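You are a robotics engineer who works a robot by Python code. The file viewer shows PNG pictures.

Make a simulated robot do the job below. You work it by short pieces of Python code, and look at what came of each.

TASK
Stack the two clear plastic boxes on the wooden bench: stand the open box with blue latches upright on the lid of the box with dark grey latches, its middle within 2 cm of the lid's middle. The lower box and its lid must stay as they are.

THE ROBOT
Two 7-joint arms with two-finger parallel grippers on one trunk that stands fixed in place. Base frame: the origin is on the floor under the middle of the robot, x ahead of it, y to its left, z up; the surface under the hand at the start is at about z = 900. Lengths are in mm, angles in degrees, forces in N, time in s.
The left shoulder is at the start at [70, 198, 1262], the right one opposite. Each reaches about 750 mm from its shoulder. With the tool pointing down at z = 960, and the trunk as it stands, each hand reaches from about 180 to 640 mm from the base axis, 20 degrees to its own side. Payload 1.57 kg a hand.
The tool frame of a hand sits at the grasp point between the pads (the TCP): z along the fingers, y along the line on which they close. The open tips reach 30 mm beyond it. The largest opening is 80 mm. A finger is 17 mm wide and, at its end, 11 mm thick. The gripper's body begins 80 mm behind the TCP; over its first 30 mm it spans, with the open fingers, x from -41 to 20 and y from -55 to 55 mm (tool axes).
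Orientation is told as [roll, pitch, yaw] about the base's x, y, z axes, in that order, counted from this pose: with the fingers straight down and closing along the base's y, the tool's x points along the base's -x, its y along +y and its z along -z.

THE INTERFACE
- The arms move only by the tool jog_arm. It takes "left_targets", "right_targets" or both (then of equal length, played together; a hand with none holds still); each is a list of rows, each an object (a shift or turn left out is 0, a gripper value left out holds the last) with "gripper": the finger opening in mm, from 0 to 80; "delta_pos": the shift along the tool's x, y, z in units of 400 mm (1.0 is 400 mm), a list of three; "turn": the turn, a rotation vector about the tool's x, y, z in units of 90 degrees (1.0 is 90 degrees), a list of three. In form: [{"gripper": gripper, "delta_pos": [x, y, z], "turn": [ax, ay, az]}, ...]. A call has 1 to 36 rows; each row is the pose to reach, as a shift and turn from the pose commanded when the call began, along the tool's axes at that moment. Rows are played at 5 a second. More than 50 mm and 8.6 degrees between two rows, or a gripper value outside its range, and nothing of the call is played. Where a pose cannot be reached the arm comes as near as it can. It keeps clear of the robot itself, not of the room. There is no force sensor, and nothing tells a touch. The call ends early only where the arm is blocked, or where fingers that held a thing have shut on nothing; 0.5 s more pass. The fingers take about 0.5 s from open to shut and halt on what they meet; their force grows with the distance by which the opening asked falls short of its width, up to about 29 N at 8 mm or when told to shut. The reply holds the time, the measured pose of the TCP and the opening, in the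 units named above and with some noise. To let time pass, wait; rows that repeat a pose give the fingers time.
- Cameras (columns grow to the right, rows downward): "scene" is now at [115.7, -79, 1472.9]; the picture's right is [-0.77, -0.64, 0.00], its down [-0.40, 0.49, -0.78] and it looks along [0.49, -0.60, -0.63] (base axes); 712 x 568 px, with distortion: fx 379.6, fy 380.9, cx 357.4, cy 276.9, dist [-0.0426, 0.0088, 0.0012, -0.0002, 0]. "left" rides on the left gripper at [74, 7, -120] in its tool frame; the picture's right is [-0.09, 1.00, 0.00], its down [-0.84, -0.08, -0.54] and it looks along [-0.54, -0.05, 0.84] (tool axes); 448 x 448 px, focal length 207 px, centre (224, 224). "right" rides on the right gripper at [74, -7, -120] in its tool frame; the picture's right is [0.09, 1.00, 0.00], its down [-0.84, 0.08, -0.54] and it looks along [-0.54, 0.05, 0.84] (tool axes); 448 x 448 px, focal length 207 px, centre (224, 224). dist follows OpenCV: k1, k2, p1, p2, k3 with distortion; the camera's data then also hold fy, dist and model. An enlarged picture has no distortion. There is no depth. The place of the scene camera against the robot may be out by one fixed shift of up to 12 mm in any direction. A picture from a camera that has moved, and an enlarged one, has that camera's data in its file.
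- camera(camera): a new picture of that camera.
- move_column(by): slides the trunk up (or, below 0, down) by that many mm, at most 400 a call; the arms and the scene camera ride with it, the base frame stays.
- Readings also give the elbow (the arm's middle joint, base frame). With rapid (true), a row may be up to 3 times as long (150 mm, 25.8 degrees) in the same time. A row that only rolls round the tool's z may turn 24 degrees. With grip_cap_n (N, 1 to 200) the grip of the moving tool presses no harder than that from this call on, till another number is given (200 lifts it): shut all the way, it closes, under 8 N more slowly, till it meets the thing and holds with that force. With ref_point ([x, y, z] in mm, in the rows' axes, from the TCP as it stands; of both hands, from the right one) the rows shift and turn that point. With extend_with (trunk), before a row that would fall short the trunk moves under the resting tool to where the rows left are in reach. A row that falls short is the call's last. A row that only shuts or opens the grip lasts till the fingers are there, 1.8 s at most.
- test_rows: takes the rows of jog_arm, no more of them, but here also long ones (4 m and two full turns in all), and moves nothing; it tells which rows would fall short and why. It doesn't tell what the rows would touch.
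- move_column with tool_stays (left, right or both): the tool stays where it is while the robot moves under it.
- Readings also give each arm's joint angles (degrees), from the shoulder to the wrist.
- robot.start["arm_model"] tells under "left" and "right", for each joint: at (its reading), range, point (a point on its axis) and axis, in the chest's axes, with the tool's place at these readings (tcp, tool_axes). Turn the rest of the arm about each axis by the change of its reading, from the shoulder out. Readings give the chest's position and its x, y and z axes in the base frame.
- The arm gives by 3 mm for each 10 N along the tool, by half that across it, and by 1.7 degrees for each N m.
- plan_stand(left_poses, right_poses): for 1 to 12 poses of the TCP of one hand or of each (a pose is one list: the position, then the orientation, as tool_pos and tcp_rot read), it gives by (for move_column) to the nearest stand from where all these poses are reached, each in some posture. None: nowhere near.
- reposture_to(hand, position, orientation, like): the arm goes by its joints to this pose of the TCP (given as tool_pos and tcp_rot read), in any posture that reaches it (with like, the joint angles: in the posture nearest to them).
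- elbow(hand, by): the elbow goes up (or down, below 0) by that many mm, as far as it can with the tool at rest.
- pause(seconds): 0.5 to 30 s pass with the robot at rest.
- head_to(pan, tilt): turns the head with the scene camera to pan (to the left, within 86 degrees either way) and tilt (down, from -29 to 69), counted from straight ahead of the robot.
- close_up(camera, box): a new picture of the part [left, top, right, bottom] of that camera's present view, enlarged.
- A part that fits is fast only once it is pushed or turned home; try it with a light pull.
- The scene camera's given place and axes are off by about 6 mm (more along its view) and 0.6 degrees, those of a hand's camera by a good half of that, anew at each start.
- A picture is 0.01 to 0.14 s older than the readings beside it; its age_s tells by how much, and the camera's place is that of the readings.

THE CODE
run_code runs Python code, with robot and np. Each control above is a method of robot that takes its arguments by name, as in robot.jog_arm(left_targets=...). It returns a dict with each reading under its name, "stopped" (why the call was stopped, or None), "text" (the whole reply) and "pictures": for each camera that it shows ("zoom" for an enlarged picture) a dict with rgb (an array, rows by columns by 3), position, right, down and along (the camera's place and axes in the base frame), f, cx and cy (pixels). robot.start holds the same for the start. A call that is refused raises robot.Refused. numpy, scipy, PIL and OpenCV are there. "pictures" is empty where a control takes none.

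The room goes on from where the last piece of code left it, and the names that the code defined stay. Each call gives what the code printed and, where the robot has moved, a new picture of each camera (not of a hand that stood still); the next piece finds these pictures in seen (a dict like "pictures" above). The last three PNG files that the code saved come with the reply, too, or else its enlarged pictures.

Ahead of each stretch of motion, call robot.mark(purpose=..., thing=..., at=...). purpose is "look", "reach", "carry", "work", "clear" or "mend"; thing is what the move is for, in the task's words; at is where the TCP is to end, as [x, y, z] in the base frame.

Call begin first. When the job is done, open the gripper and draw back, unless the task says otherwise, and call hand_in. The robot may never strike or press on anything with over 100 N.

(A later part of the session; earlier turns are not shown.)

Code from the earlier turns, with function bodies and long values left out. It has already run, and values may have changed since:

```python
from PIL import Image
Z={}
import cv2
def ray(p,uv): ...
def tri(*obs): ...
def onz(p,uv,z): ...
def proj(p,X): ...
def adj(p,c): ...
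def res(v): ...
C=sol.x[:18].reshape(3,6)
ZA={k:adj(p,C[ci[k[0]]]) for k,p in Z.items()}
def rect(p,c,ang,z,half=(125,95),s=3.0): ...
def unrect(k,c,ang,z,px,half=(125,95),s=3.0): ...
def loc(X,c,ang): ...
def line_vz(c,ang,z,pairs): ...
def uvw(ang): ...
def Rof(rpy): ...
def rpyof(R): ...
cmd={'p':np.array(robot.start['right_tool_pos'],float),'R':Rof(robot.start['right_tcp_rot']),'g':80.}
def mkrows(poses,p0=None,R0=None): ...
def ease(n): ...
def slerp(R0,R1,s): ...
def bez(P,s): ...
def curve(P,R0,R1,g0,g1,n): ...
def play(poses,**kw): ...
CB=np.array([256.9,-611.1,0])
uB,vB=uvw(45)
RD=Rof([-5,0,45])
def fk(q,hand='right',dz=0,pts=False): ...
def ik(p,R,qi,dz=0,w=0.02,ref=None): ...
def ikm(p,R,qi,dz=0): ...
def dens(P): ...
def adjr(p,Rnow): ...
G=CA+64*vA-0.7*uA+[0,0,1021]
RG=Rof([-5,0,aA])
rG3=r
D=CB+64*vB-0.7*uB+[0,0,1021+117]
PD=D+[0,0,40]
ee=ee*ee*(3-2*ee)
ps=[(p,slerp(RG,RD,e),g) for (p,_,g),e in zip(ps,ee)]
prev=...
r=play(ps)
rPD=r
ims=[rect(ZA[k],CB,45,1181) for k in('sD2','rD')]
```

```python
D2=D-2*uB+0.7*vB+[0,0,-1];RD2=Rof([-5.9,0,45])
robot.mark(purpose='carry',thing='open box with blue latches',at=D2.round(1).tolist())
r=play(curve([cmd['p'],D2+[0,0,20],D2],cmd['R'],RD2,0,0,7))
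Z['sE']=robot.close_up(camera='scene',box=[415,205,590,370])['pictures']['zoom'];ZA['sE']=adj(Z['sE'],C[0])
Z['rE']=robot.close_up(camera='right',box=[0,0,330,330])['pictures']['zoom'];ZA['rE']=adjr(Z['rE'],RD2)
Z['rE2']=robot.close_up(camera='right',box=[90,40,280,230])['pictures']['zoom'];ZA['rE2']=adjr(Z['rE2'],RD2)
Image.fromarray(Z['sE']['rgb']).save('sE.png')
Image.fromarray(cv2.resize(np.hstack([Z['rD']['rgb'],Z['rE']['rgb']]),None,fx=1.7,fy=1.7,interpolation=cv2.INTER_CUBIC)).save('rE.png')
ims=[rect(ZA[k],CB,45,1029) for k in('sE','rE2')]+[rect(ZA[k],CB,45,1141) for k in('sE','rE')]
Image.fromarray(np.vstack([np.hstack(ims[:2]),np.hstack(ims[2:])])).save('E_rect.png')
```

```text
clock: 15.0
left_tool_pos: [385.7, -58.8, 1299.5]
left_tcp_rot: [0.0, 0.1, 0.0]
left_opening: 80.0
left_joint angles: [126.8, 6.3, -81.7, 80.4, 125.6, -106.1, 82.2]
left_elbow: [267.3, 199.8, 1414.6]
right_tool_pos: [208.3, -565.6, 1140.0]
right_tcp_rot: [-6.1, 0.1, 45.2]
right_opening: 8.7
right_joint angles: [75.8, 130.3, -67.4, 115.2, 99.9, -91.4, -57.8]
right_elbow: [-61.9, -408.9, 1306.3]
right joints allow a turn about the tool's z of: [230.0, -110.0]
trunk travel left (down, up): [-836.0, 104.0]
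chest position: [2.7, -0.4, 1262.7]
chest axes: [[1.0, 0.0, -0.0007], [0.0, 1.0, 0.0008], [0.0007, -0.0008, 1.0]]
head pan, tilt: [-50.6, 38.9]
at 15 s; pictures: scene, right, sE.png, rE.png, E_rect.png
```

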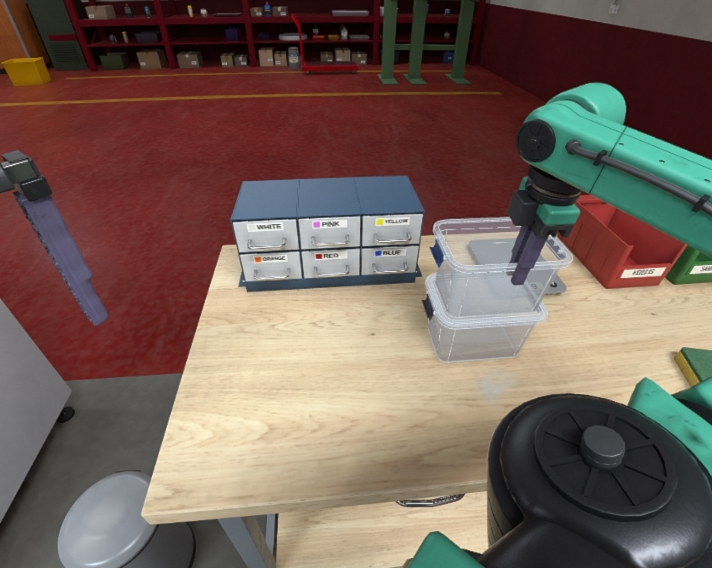

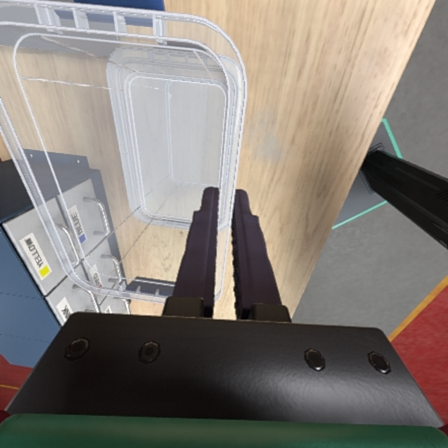

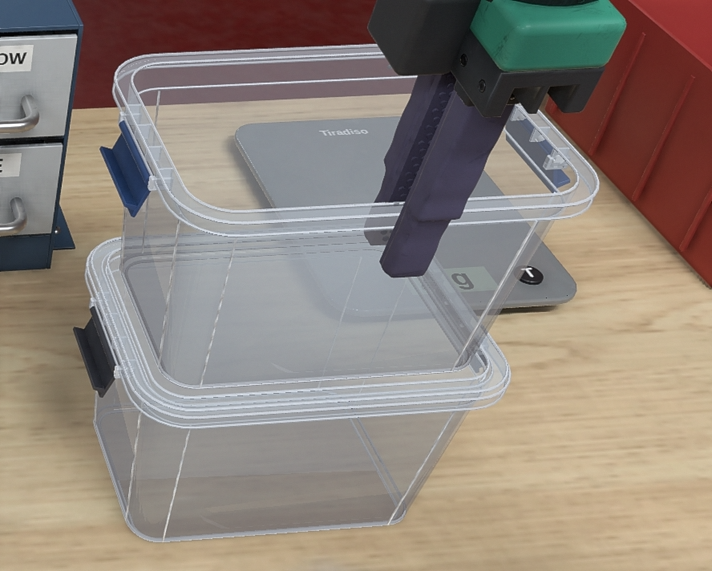

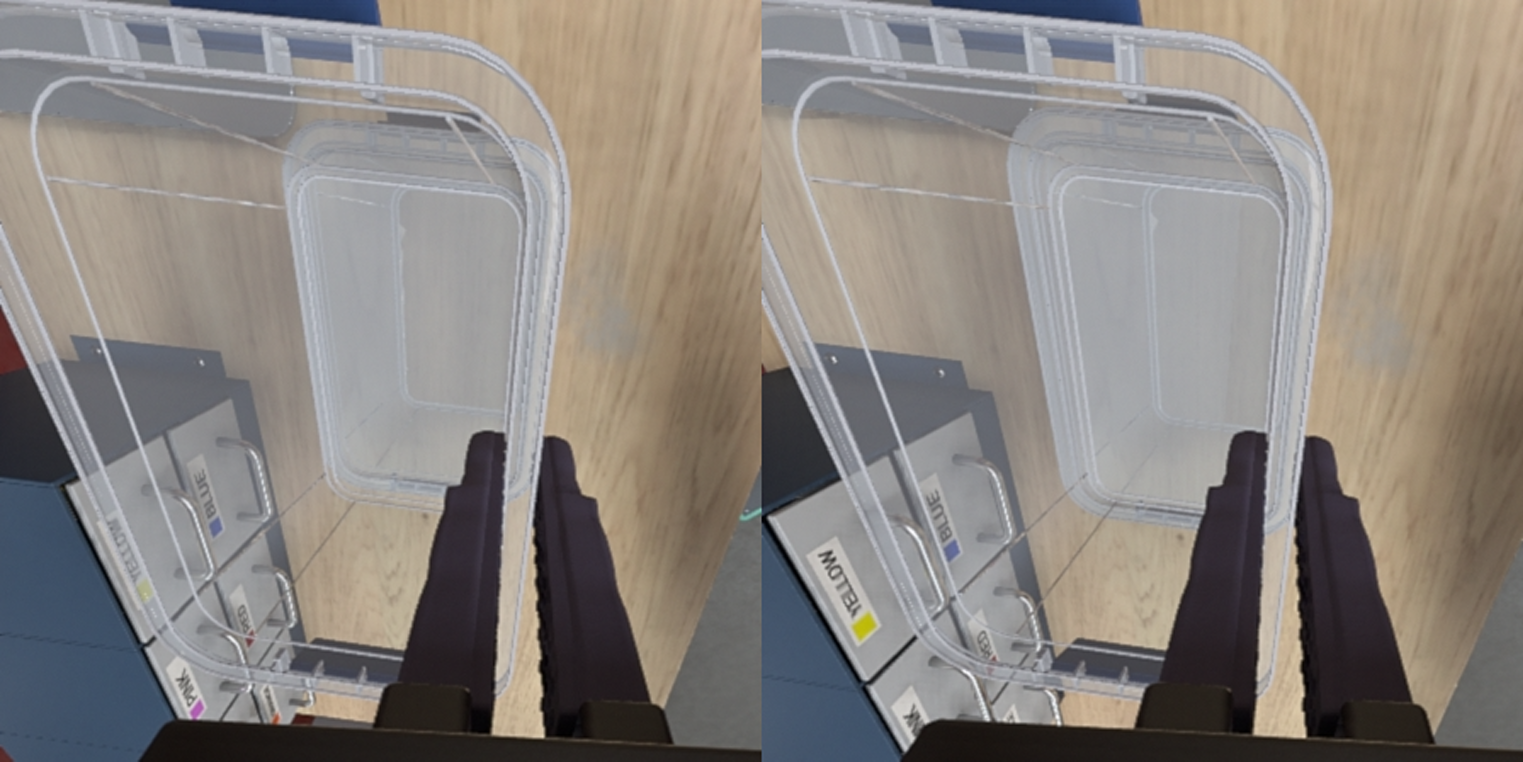

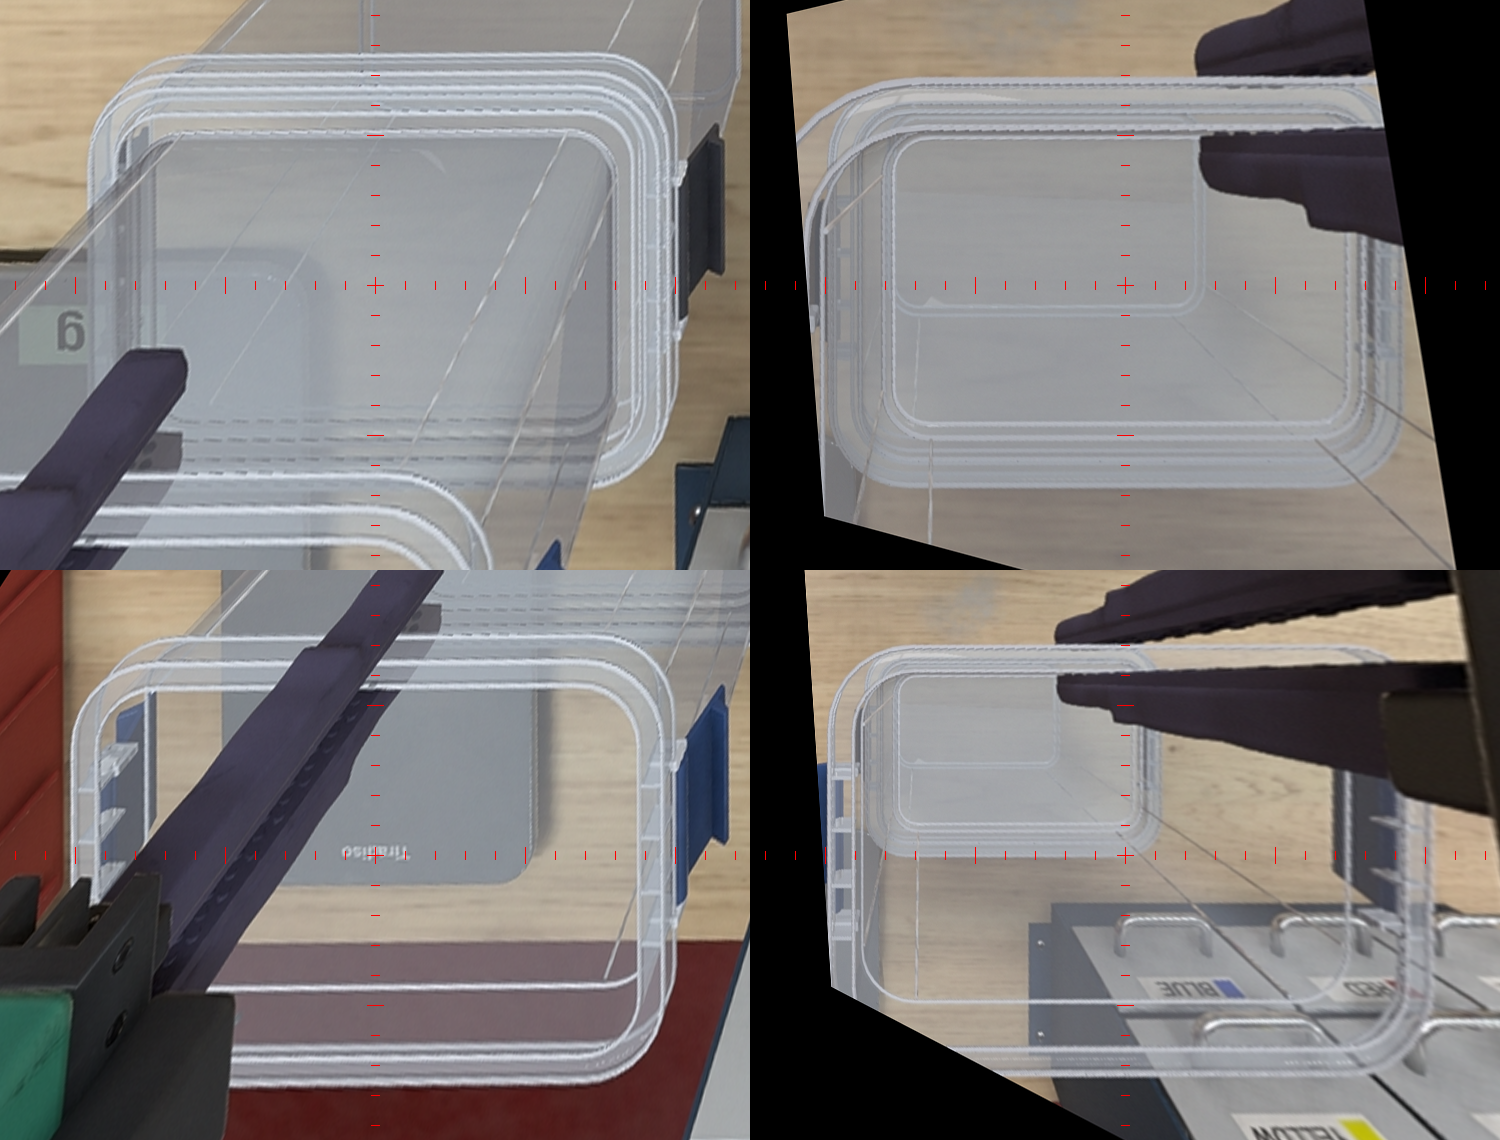

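```python
from scipy.ndimage import gaussian_filter as gf
def hp(im):
    g=im.astype(float).mean(2);g=gf(g,1.5)-gf(g,8);return (g-g.mean())/g.std()
def sweep(pa,pb,c,half=(35,35)):
    out=[(float((hp(rect(pa,c,45,z,half,2))*hp(rect(pb,c,45,z,half,2))).mean()),z) for z in np.arange(895,920,.5)]
    return max(out)
pE=adjr(robot.camera(camera='right')['pictures']['right'],RD2)
pG=adjr(rG3['pictures']['right'],RG) if 'right' in rG3['pictures'] else ZA['rG3']
for c in[(430,-150),(500,-170),(400,-200)]:
    print(c,sweep(pG,ZA['r0'],c),sweep(ZA['l0'],ZA['r0'],c),sweep(ZA['s0'],ZA['r0'],c))
for c in[(200,-500),(300,-430)]:
    print(c,sweep(pE,ZA['r0'],c),sweep(pE,ZA['s0'],c))
for i in range(4):
    q=robot.camera(camera='right');print(q.get('right_tool_pos'),q['pictures']['right']['position'])
for rr in(rG3,rPD,r):print(fk(np.array(rr['right_joint angles']))[0].round(1),rr['right_tool_pos'])
print(D2)
zz=robot.close_up(camera='scene',box=[420,265,490,335])
```

```text
(430, -150) (0.17468290355411578, np.float64(903.0)) (0.2873427241357459, np.float64(912.0)) (0.2660098580839383, np.float64(908.0))
(500, -170) (0.05324698618912363, np.float64(904.5)) (0.09176983183200113, np.float64(909.0)) (0.08246173596744891, np.float64(907.5))
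(400, -200) (0.11766157472582942, np.float64(908.0)) (0.2840773136368568, np.float64(910.0)) (0.30823070907329686, np.float64(907.5))
(200, -500) (0.9443109854204014, np.float64(907.0)) (0.9289705342742633, np.float64(908.0))
(300, -430) (0.0946898982959554, np.float64(901.5)) (0.07519917011457185, np.float64(906.5))
None [ 152.8 -613.8 1260.7]
None [ 152.8 -613.8 1260.7]
None [ 152.8 -613.8 1260.7]
None [ 152.8 -613.8 1260.7]
[ 478.7 -230.  1023.5] [480.9, -230.1, 1021.0]
[ 208.6 -563.3 1179.4] [210.5, -565.7, 1178.7]
[ 207.2 -564.9 1140.4] [208.3, -565.6, 1140.0]
[ 209.24100295 -567.25937957 1137.        ]
at 15 s; pictures: 054_zoom.png
```

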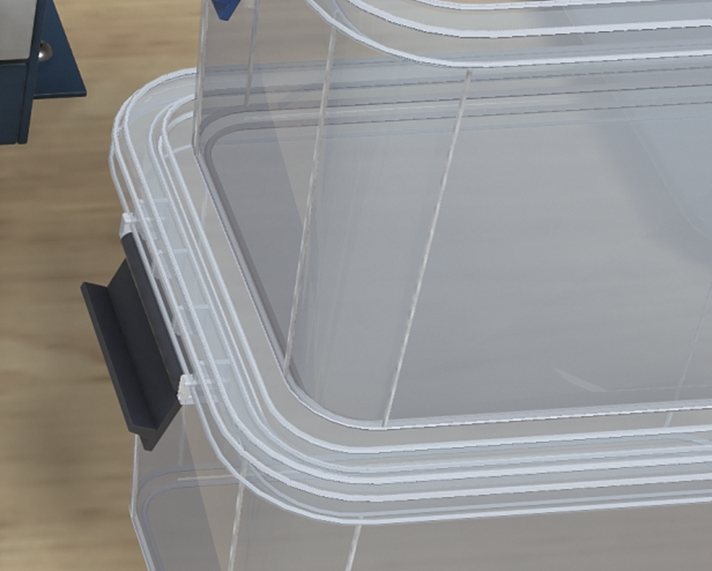

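```python
OUT=D2-RD2[:,2]*100+35*vB+25*uB
ps=[(D2,RD2,40.)]+curve([D2,D2-RD2[:,2]*70,D2-RD2[:,2]*90,OUT],RD2,RD2,40,40,8)
t=robot.test_rows(right_targets=mkrows(ps))['text'];print(t)
if 'every row' in t:
    robot.mark(purpose='clear',thing='open box with blue latches',at=OUT.round(1).tolist())
    r=play(ps)
    Z['sF']=robot.close_up(camera='scene',box=[415,205,590,370])['pictures']['zoom'];ZA['sF']=adj(Z['sF'],C[0])
    Z['rF']=robot.close_up(camera='right',box=[30,0,270,240])['pictures']['zoom'];ZA['rF']=adjr(Z['rF'],RD2)
    Image.fromarray(Z['sF']['rgb']).save('sF.png')
    ims=[rect(ZA[k],CB,45,z) for z in(1030,1143) for k in('sF','rF')]
    Image.fromarray(np.vstack([np.hstack(ims[:2]),np.hstack(ims[2:])])).save('F_rect.png')
```

```text
every row is in reach
clock: 17.6
left_tool_pos: [387.9, -60.7, 1299.7]
left_tcp_rot: [0.1, 0.1, 0.0]
left_opening: 80.0
left_joint angles: [126.8, 6.2, -81.7, 80.3, 125.5, -106.1, 82.2]
left_elbow: [267.3, 199.8, 1414.6]
right_tool_pos: [194.0, -516.4, 1236.0]
right_tcp_rot: [-6.1, 0.2, 45.2]
right_opening: 40.1
right_joint angles: [73.0, 133.1, -45.3, 118.2, 112.6, -106.7, -51.5]
right_elbow: [-73.8, -392.8, 1325.8]
right joints allow a turn about the tool's z of: [230.0, -120.0]
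trunk travel left (down, up): [-836.0, 104.0]
chest position: [1.6, -1.6, 1260.8]
chest axes: [[1.0, 0.0, -0.0012], [0.0, 1.0, 0.0015], [0.0012, -0.0015, 1.0]]
head pan, tilt: [-50.6, 38.9]
at 18 s; pictures: scene, right, sF.png, F_rect.png
```

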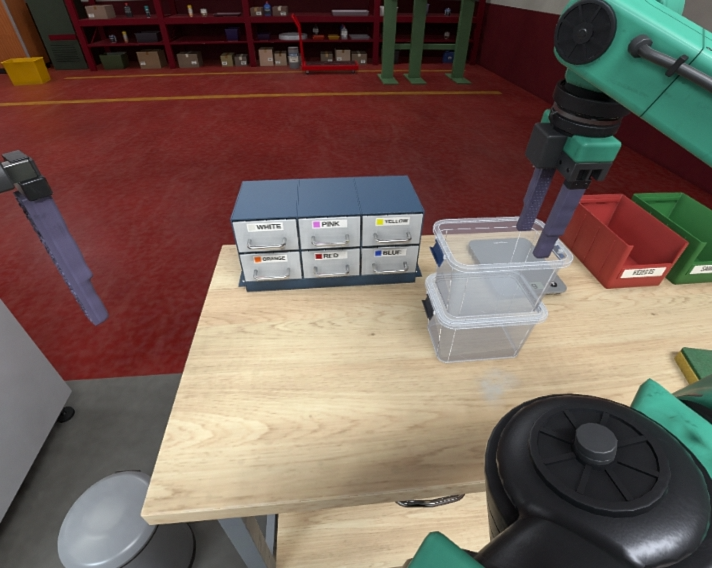

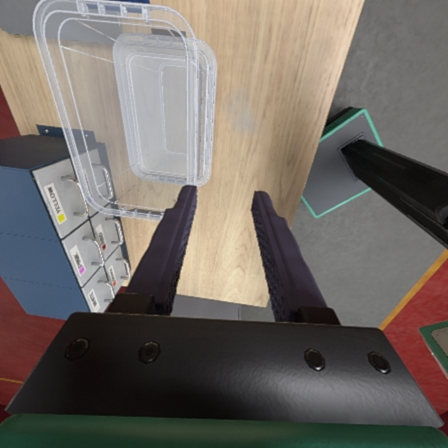

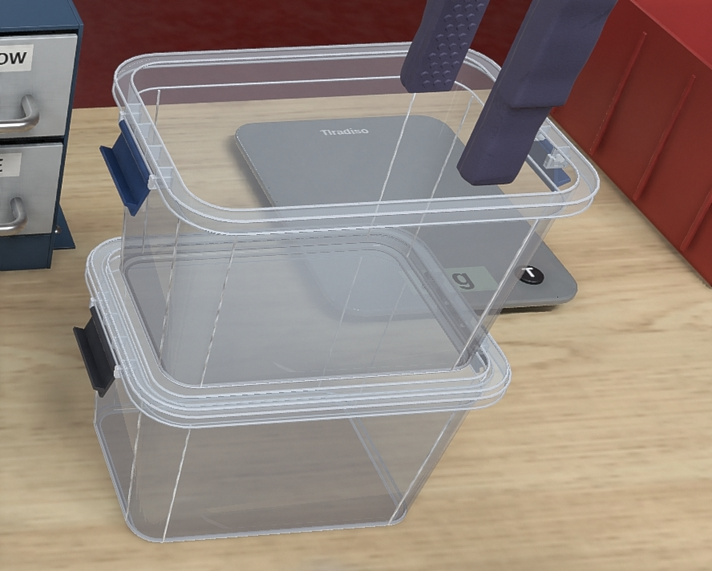

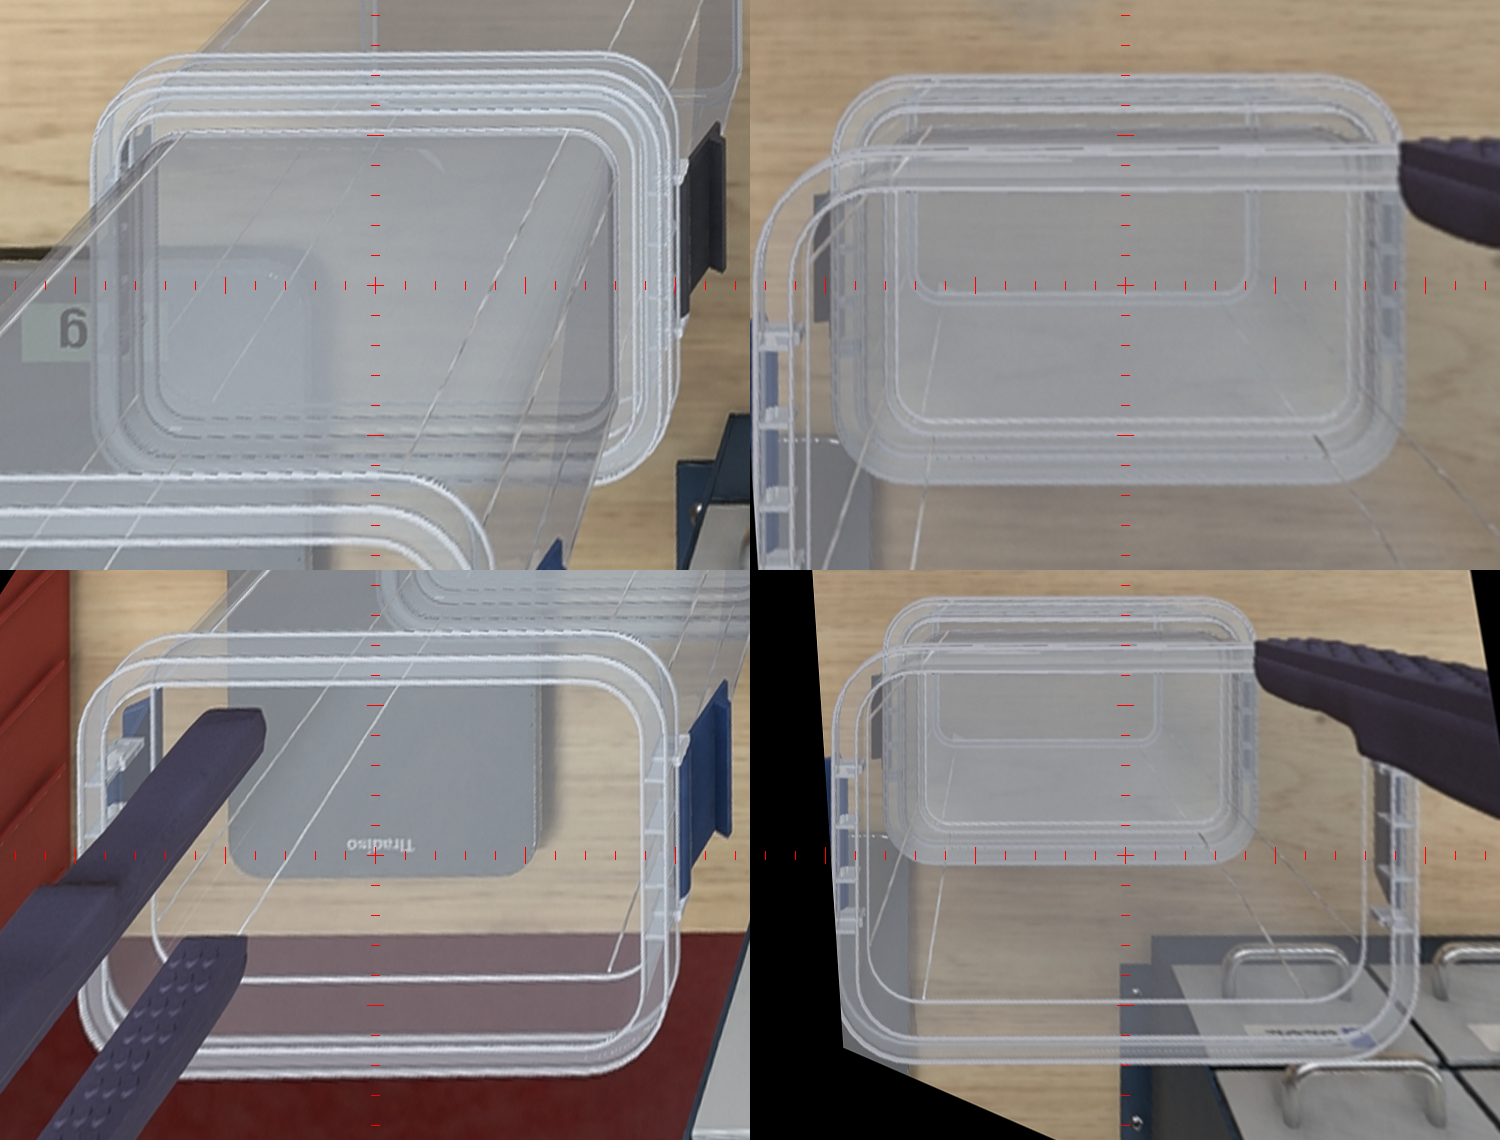

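Request:
hand_in()

```text
Handed in.
```

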